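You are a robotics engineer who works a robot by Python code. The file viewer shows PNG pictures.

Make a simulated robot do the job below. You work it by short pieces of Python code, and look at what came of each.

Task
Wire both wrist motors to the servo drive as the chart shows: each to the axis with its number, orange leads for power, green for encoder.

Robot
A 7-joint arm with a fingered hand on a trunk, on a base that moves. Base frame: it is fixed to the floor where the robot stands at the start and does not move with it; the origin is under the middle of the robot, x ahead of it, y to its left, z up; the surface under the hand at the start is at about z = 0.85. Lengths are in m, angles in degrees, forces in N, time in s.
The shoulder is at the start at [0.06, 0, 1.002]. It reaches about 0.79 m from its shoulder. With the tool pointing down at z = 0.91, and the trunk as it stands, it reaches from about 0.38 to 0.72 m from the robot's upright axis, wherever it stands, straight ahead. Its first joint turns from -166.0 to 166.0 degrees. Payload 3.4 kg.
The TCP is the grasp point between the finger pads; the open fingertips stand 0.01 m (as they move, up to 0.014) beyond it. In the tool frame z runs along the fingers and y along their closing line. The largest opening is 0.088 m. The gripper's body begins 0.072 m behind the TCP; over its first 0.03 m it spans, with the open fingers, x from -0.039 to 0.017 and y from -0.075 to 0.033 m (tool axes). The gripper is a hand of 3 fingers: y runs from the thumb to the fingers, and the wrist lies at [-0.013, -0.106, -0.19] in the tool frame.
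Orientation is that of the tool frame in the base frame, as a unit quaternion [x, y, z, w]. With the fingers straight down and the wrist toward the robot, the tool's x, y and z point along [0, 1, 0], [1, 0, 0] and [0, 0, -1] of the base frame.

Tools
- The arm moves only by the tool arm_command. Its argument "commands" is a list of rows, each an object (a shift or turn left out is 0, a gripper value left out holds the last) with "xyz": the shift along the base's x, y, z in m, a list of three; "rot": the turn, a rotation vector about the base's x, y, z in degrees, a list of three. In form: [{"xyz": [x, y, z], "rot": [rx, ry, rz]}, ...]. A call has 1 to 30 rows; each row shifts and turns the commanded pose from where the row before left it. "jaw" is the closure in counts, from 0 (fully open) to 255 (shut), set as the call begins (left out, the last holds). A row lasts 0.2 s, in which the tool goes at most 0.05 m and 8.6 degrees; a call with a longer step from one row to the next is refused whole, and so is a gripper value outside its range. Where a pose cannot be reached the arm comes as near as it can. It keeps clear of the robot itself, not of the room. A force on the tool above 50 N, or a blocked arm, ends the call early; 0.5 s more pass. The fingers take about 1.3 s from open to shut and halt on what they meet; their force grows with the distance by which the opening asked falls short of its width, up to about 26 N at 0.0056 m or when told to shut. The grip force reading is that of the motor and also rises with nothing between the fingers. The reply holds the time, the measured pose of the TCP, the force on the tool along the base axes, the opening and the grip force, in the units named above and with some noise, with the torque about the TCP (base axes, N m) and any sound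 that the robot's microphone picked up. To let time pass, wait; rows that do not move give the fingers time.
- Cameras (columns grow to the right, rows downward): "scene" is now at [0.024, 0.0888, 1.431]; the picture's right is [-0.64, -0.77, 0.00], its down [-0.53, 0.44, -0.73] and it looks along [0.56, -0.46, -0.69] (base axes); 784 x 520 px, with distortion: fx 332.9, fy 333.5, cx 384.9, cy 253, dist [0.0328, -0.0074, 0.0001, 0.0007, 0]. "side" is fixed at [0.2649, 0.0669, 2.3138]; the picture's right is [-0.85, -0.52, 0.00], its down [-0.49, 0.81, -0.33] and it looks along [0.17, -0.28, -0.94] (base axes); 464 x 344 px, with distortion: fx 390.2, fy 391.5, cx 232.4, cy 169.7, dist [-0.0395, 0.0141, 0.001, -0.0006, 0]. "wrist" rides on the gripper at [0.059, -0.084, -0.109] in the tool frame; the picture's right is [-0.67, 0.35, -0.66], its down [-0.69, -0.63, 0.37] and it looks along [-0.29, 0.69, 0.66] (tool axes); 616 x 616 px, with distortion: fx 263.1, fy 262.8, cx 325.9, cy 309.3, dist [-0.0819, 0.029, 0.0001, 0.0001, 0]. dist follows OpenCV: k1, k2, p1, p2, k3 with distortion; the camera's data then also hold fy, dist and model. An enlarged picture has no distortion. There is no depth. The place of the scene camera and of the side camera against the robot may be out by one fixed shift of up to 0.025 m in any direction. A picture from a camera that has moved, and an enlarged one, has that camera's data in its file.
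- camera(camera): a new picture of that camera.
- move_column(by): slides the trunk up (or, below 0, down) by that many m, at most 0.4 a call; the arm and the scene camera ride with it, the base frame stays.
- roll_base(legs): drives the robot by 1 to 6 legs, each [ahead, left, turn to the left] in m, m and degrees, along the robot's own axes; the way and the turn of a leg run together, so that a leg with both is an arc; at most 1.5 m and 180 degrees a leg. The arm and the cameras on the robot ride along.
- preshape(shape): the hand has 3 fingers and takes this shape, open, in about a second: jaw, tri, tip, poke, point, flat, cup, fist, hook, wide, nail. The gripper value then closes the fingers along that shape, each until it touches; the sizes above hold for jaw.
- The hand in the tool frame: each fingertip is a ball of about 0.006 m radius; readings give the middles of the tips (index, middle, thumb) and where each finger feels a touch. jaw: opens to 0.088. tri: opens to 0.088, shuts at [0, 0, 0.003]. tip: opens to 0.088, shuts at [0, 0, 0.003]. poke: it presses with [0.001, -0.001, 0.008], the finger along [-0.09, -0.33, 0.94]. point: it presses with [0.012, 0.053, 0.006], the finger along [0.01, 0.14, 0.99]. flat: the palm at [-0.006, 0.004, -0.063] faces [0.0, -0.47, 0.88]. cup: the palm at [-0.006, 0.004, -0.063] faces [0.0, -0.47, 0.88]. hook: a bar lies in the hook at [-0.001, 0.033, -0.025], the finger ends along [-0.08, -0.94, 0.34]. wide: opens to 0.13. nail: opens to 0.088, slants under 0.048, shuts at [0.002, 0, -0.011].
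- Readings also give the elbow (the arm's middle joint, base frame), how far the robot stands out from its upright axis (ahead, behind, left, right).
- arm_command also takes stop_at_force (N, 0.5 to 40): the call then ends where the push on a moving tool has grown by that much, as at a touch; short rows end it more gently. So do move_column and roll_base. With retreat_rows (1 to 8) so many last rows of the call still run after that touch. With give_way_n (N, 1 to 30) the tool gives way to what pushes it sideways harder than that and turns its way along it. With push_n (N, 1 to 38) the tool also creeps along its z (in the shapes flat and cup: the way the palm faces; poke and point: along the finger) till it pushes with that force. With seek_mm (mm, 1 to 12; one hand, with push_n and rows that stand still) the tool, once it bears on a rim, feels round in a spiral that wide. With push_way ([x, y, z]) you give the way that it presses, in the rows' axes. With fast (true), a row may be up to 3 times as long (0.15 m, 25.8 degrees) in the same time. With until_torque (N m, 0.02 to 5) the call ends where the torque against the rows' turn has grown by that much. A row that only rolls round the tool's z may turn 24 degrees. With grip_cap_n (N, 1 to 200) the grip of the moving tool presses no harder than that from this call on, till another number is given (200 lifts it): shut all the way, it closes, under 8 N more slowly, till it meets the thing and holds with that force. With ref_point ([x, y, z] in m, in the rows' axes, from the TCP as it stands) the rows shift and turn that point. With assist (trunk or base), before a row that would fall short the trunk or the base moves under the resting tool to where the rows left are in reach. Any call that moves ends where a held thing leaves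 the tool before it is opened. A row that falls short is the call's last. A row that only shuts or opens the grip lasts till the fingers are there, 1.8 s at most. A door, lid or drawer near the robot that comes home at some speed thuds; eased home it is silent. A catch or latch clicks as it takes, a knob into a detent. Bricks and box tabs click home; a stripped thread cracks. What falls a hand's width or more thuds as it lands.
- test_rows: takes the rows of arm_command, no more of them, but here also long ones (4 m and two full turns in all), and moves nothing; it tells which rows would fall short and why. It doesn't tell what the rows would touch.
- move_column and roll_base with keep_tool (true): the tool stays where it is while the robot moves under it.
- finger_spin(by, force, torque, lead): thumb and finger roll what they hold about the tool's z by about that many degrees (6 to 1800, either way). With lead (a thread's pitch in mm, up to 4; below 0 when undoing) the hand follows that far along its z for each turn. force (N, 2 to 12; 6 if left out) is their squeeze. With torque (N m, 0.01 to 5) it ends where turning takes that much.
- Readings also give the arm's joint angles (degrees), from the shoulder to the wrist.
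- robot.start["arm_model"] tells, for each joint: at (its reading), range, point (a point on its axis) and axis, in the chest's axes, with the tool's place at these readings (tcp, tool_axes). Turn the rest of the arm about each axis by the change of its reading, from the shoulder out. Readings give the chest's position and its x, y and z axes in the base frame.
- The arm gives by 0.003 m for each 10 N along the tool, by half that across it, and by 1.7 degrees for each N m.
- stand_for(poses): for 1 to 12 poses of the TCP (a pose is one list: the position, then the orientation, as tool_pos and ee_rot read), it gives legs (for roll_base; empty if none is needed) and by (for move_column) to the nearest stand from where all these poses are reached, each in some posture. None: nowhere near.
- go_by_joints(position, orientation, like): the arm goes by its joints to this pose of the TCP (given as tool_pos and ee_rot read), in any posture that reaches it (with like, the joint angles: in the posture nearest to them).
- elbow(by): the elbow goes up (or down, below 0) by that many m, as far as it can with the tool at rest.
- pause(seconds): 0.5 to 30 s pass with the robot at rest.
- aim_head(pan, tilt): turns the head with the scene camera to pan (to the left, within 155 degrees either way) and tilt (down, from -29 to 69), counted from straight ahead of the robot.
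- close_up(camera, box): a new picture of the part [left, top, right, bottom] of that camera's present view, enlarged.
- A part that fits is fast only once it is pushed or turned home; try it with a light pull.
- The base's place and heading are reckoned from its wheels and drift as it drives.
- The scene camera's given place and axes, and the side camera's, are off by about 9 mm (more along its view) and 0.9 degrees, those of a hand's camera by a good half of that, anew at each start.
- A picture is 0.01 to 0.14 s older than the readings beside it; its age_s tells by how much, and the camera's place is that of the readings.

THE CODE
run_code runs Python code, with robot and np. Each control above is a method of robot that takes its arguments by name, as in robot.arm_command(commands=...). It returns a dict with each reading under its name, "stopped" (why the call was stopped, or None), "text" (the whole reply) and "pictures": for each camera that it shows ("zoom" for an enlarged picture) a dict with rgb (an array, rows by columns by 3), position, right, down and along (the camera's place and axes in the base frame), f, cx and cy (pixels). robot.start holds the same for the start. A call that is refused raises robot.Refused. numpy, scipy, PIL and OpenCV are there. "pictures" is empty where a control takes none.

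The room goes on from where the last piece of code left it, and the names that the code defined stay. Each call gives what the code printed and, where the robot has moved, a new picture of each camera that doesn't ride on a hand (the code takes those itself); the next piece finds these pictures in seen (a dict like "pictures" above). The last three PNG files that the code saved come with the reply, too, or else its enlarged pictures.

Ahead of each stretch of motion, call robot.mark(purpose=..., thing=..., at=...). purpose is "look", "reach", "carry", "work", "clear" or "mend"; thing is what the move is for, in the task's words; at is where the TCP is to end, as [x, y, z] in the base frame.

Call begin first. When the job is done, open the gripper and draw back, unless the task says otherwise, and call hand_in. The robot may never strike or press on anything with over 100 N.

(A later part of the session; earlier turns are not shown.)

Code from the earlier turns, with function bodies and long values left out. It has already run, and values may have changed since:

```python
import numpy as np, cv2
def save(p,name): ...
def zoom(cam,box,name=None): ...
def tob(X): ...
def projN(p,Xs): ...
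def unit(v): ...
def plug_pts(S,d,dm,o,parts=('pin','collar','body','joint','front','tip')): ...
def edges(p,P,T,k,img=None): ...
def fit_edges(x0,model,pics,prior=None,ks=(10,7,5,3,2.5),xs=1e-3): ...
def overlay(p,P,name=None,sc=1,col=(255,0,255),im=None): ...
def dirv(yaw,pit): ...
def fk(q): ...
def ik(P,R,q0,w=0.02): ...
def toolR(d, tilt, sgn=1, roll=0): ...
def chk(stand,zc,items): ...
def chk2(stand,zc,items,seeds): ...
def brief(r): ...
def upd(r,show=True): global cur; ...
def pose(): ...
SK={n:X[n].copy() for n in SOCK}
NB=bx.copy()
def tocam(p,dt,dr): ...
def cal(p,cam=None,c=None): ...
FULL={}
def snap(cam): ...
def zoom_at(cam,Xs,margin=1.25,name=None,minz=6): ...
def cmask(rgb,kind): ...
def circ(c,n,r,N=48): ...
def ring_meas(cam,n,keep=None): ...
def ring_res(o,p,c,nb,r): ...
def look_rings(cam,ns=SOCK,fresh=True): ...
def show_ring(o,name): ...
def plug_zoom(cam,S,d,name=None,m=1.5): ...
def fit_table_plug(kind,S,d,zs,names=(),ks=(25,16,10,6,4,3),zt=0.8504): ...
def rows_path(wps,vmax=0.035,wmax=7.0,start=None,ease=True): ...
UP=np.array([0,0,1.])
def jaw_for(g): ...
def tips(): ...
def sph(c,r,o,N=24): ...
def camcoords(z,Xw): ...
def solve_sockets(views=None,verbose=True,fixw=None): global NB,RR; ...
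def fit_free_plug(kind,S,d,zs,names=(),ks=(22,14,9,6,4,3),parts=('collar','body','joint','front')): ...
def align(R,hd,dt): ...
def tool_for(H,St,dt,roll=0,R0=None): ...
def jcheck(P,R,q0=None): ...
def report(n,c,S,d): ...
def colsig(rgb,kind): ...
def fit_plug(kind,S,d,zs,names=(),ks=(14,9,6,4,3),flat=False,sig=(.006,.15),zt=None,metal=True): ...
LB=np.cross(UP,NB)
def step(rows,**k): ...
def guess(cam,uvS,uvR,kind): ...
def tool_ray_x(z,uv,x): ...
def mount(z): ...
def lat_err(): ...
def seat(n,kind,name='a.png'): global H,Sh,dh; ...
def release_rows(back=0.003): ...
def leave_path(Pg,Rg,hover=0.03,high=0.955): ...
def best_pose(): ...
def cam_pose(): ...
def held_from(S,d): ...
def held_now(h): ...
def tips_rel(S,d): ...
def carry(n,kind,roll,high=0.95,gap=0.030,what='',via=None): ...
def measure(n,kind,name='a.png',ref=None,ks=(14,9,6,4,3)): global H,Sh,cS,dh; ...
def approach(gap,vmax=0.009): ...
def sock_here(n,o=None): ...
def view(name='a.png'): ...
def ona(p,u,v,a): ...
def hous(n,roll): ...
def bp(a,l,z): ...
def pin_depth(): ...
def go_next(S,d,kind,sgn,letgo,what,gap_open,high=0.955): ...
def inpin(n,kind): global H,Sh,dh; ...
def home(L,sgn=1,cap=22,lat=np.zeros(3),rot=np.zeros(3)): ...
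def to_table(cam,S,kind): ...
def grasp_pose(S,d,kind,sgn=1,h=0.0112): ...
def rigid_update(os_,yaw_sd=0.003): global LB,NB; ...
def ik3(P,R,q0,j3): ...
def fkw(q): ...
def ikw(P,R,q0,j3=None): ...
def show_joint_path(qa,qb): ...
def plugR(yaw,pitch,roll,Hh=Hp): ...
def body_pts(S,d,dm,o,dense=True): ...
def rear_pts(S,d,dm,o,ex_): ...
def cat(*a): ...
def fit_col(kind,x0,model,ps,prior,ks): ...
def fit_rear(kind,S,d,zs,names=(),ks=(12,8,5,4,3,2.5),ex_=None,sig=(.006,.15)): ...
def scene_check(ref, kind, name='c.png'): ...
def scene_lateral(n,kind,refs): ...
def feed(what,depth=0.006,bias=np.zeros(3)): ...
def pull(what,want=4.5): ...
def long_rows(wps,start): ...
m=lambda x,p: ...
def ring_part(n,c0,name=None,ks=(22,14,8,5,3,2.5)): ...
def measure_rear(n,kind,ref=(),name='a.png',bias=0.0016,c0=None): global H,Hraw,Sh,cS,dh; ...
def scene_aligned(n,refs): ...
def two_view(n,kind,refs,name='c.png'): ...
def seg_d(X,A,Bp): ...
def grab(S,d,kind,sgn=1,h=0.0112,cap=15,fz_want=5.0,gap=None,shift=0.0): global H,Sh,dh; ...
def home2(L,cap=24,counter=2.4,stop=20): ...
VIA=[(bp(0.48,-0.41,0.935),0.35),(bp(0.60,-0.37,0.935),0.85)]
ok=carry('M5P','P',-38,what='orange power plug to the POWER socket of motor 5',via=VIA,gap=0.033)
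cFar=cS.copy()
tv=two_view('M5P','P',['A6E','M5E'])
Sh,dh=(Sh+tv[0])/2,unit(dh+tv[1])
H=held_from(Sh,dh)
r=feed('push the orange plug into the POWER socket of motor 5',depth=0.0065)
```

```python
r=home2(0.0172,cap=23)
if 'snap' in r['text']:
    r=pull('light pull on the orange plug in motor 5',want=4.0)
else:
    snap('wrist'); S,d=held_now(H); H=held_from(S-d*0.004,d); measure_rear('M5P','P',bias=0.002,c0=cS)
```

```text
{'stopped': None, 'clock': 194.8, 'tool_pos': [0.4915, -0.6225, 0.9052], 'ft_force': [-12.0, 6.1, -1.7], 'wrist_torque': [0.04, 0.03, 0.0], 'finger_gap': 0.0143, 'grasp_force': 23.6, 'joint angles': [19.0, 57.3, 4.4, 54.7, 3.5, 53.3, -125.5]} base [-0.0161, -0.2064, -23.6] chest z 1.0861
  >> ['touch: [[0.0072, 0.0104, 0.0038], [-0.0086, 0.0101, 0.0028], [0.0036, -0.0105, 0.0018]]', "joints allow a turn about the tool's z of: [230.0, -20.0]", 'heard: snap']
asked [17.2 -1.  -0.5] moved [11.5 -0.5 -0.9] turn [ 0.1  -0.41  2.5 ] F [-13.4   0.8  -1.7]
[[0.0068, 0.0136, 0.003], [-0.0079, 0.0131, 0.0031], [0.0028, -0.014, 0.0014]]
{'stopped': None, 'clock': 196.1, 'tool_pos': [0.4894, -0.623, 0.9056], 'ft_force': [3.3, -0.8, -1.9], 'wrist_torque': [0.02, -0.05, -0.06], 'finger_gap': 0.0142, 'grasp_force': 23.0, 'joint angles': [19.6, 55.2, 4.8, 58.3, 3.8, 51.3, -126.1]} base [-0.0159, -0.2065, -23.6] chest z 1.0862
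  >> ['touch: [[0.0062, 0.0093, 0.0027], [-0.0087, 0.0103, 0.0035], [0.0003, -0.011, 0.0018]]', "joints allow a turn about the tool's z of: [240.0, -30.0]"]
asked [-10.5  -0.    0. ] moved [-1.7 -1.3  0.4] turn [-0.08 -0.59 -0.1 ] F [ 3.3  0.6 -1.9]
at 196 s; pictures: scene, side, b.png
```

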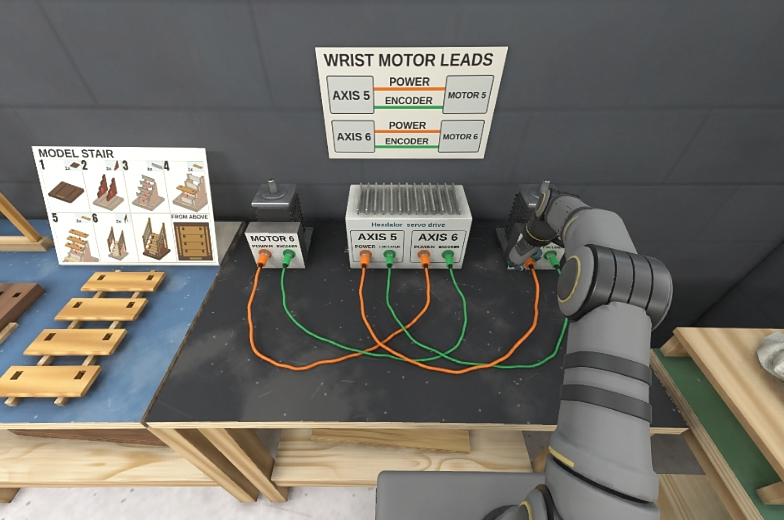

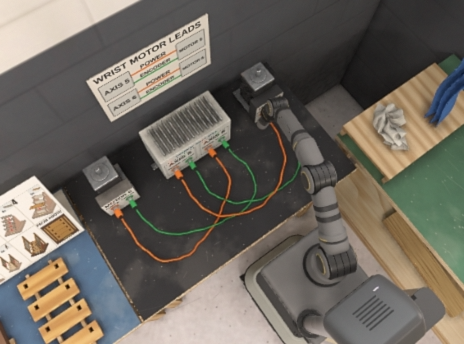

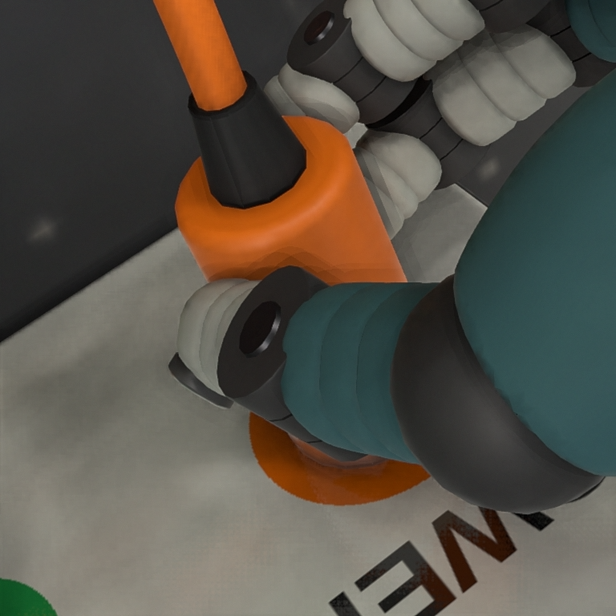

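```python
print(pose())
print(NB, LB, UP)
print({k:np.round(v,3) for k,v in SK.items()})
print(release_rows(0.002), jaw_for(0.035), bp(0.55,-0.38,1.03))
```

```text
(array([ 0.4894, -0.623 ,  0.9056]), array([[-0.9526,  0.2674,  0.1449],
       [ 0.1067,  0.7399, -0.6642],
       [-0.2848, -0.6173, -0.7334]]))
[ 0.9164 -0.4002  0.    ] [ 0.4002  0.9164 -0.    ] [0. 0. 1.]
{'M6P': array([ 0.782, -0.023,  0.906]), 'M6E': array([ 0.758, -0.079,  0.906]), 'A5P': array([ 0.679, -0.26 ,  0.906]), 'A5E': array([ 0.654, -0.316,  0.906]), 'A6P': array([ 0.619, -0.397,  0.906]), 'A6E': array([ 0.594, -0.453,  0.906]), 'M5P': array([ 0.516, -0.634,  0.906]), 'M5E': array([ 0.491, -0.691,  0.906])}
[{'xyz': [0.0018328467382458372, -0.0008004204108476968, 0.0]}, {}] 154 [ 0.3508 -0.5691  1.03  ]
at 196 s; pictures: none, as the robot has not moved
```

```python
P,R=pose()
goal=bp(0.57,-0.35,1.03)
robot.mark(purpose='clear',thing='orange power plug of motor 5',at=goal.round(3).tolist())
r=step(release_rows(0.002),jaw=jaw_for(0.035))
print(r['text'])
P,R=pose()
rows=rows_path([(P-R[:,2]*0.04,R),(goal,R)],vmax=0.03)
print(len(rows)); print(robot.test_rows(commands=rows)['text'])
```

```text
{'stopped': None, 'clock': 197.1, 'tool_pos': [0.4892, -0.623, 0.9051], 'ft_force': [-0.9, 0.5, 0.4], 'wrist_torque': [-0.04, 0.0, -0.02], 'finger_gap': 0.0285, 'grasp_force': 0.2, 'joint angles': [19.5, 55.6, 4.7, 57.8, 3.6, 51.5, -126.0]} base [-0.0161, -0.2064, -23.6] chest z 1.0844
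  >> ["joints allow a turn about the tool's z of: [240.0, -30.0]"]
asked [2. 0. 0.] moved [-0.2 -0.1 -0.5] turn [-0.03  0.16  0.08] F [-1.   0.1  0.4]
clock: 197.1
tool_pos: [0.4892, -0.623, 0.9051]
ee_rot: [0.1, 0.926, -0.346, 0.115]
ft_force: [-0.9, 0.5, 0.4]
wrist_torque: [-0.04, 0.0, -0.02]
finger_gap: 0.0285
grasp_force: 0.2
shape: jaw
fingertips: [[0.0055, 0.0208, 0.0042], [-0.0092, 0.0221, 0.0045], [0.0002, -0.0227, 0.0032]]
joint angles: [19.5, 55.6, 4.7, 57.8, 3.6, 51.5, -126.0]
elbow: [0.214, -0.3878, 1.2077]
joints allow a turn about the tool's z of: [240.0, -30.0]
trunk travel left (down, up): [-0.559, 0.031]
robot x, y, heading: [-0.0161, -0.2064, -23.6]
stands out: [0.645, 0.261, 0.277, 0.277]
chest position: [-0.0142, -0.2068, 1.0844]
chest axes: [[0.9166, -0.3998, -0.0001], [0.3998, 0.9166, -0.0002], [0.0002, 0.0002, 1.0]]
head pan, tilt: [-0.1, 43.1]
7
every row is in reach
fingertips at the last pose, as now bent (base frame): [[0.381, -0.534, 1.012], [0.395, -0.536, 1.016], [0.374, -0.569, 1.044]]
at 197 s; pictures: scene, side
```

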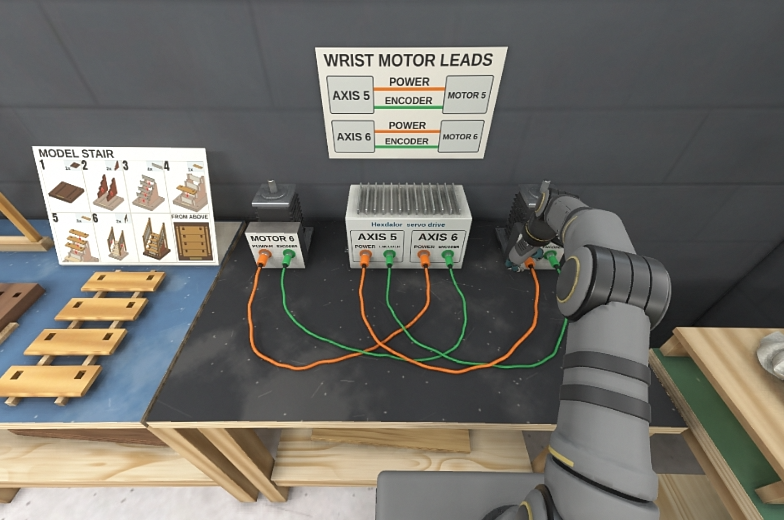

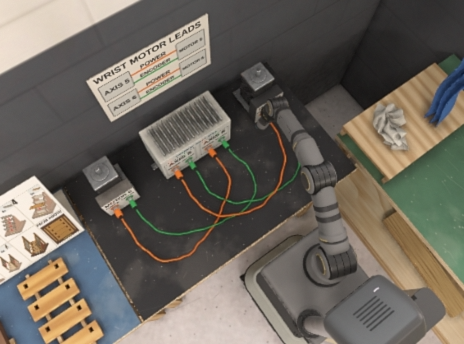

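```python
r=step(rows)
print(r['stopped'], r['tool_pos'], r['finger_gap'])
snap('scene')
z=zoom_at('scene',[SK['M5P']+LB*0.04,SK['M5E'],SK['M5E']-NB*0.06],1.2,'c.png')
z=zoom_at('scene',[SK['M6P']+LB*0.04,SK['M6E']-LB*0.03,SK['M6E']-NB*0.06],1.2,'a.png')
z=zoom_at('scene',[SK['A5P']+LB*0.03,SK['A6E']-LB*0.03,SK['A6E']-NB*0.06],1.1,'b.png')
```

```text
{'stopped': None, 'clock': 199.2, 'tool_pos': [0.3808, -0.5494, 1.0304], 'ft_force': [-0.3, -0.5, -0.4], 'wrist_torque': [-0.03, 0.03, -0.01], 'finger_gap': 0.0341, 'grasp_force': 0.1, 'joint angles': [24.1, 15.8, 6.0, 96.9, 6.7, 52.6, -128.8]} base [-0.016, -0.2064, -23.6] chest z 1.0843
  >> ["joints allow a turn about the tool's z of: [50.0, -110.0]"]
asked [-128.4   23.8  124.9] moved [-128.8   23.8  125.3] turn [0.01 0.27 0.04] F [-0.1 -0.6 -0.4]
None [0.3808, -0.5494, 1.0304] 0.0341
at 199 s; pictures: scene, side, c.png, a.png, b.png
```

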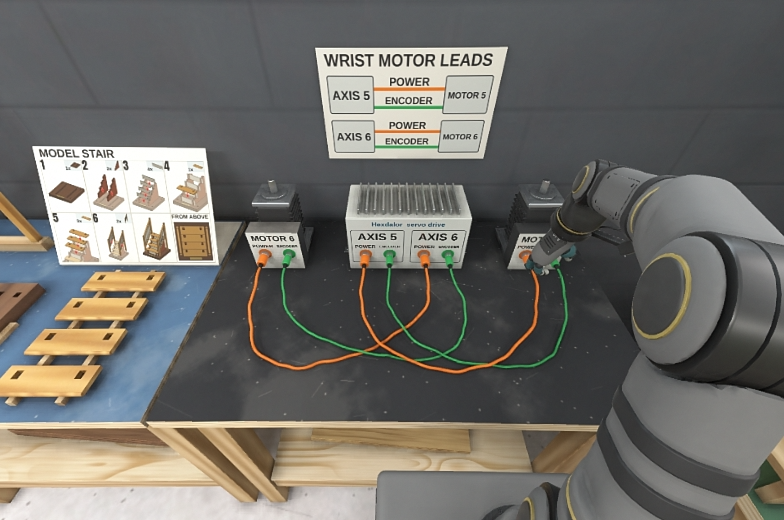

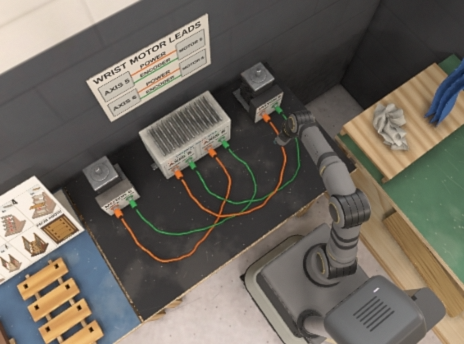

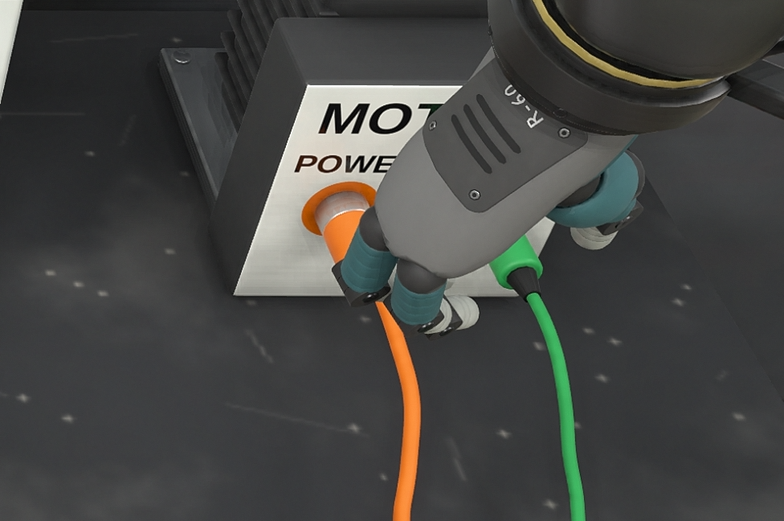

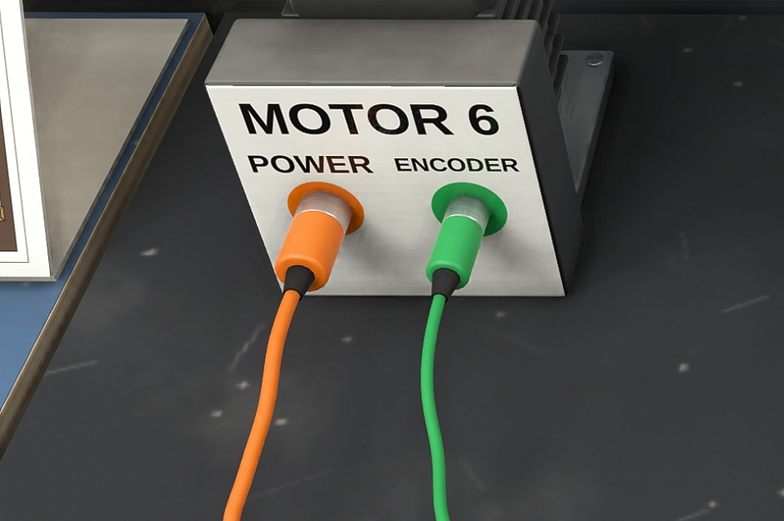

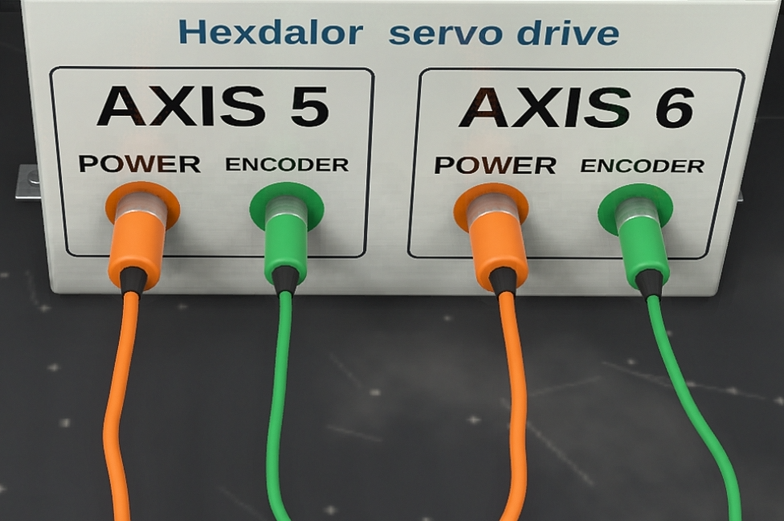

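```python
snap('wrist'); snap('side')
z=zoom_at('wrist',[SK['M5P']+LB*0.04+UP*0.04,SK['M5E']-LB*0.03,SK['M5E']-NB*0.06],1.2,'a.png')
print(z is None)
z=zoom_at('side',[SK['M5P']+LB*0.04,SK['M5E']-LB*0.03,SK['M5E']-NB*0.06],1.2,'b.png')
from PIL import Image
Image.fromarray(FULL['wrist']['rgb']).save('c.png')
```

```text
False
at 199 s; pictures: a.png, b.png, c.png
```

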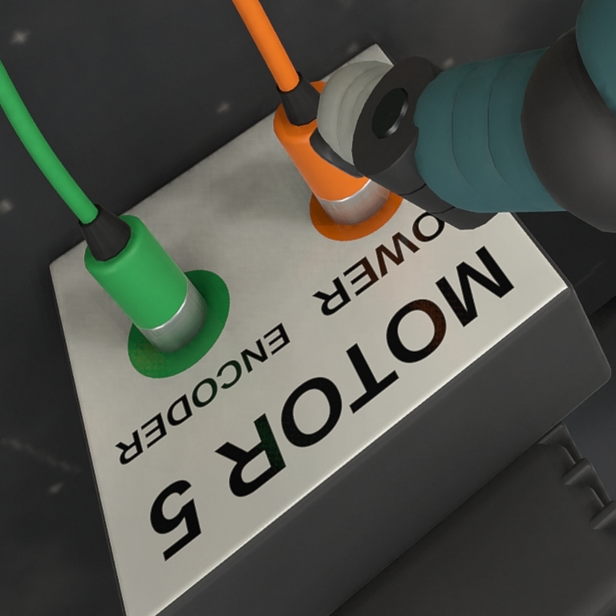

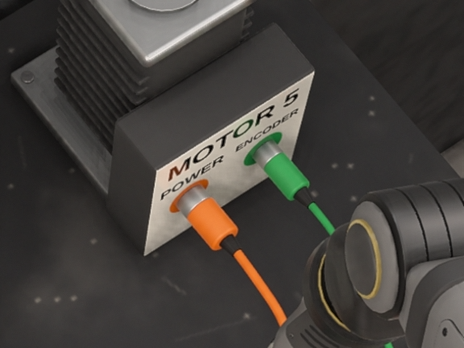

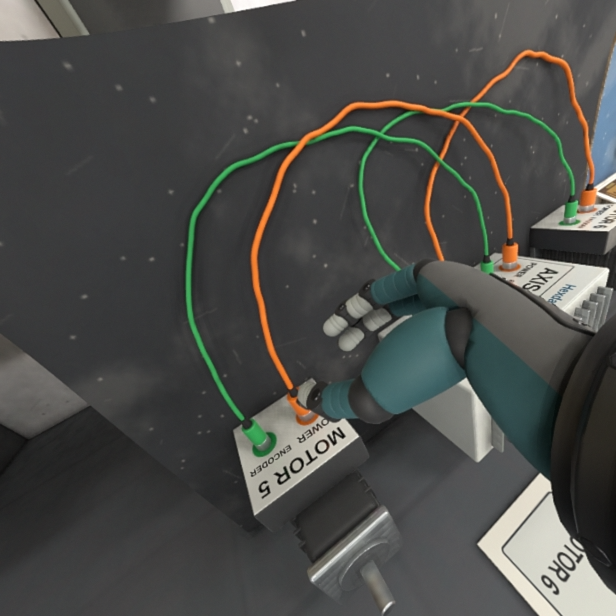

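```python
P,R=pose()
robot.mark(purpose='clear',thing='the wired motors and servo drive',at=P.round(3).tolist())
r=step([{}],jaw=0)
print(r['stopped'], r['tool_pos'], r['finger_gap'])
snap('scene')
z=zoom('scene',[230,170,600,415],'a.png')
```

```text
{'stopped': None, 'clock': 204.4, 'tool_pos': [0.3808, -0.5496, 1.0305], 'ft_force': [0.0, 0.1, -0.6], 'wrist_torque': [-0.02, 0.0, 0.01], 'finger_gap': 0.0819, 'grasp_force': 0.0, 'joint angles': [24.1, 15.8, 6.0, 96.8, 6.6, 52.7, -128.7]} base [-0.0161, -0.2064, -23.6] chest z 1.0844
  >> ['mean force: [-0.16, -0.01, -0.09]', "joints allow a turn about the tool's z of: [50.0, -110.0]"]
asked [0. 0. 0.] moved [ 0.1 -0.2  0.1] turn [0. 0. 0.] F [-0.   0.1 -0.6]
None [0.3808, -0.5496, 1.0305] 0.0819
at 205 s; pictures: scene, side, a.png
```

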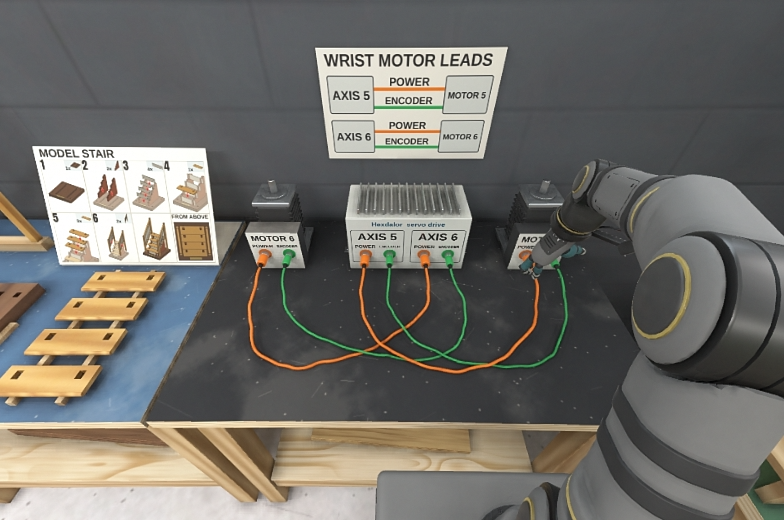

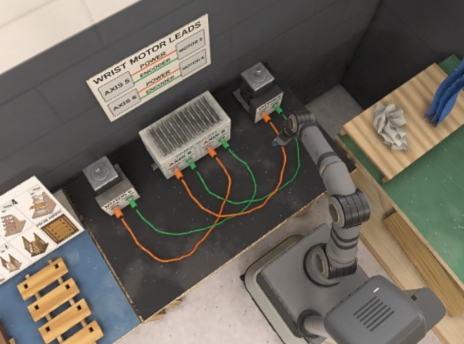

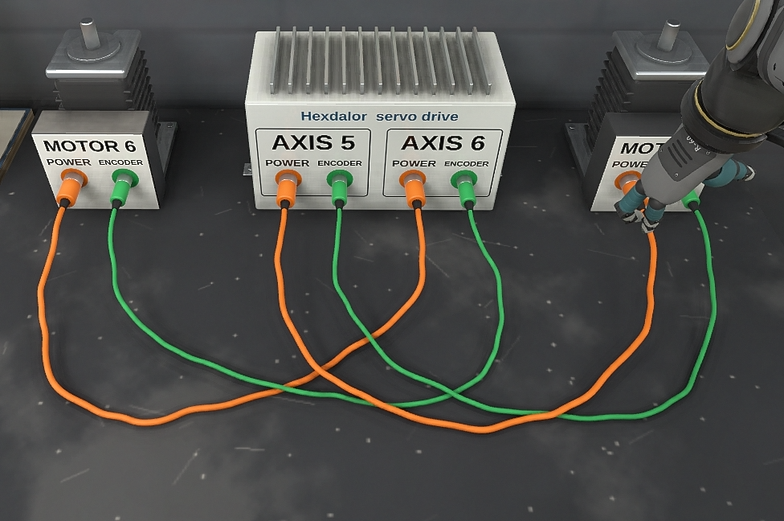

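Request:
hand_in()

```text
Handed in.
```

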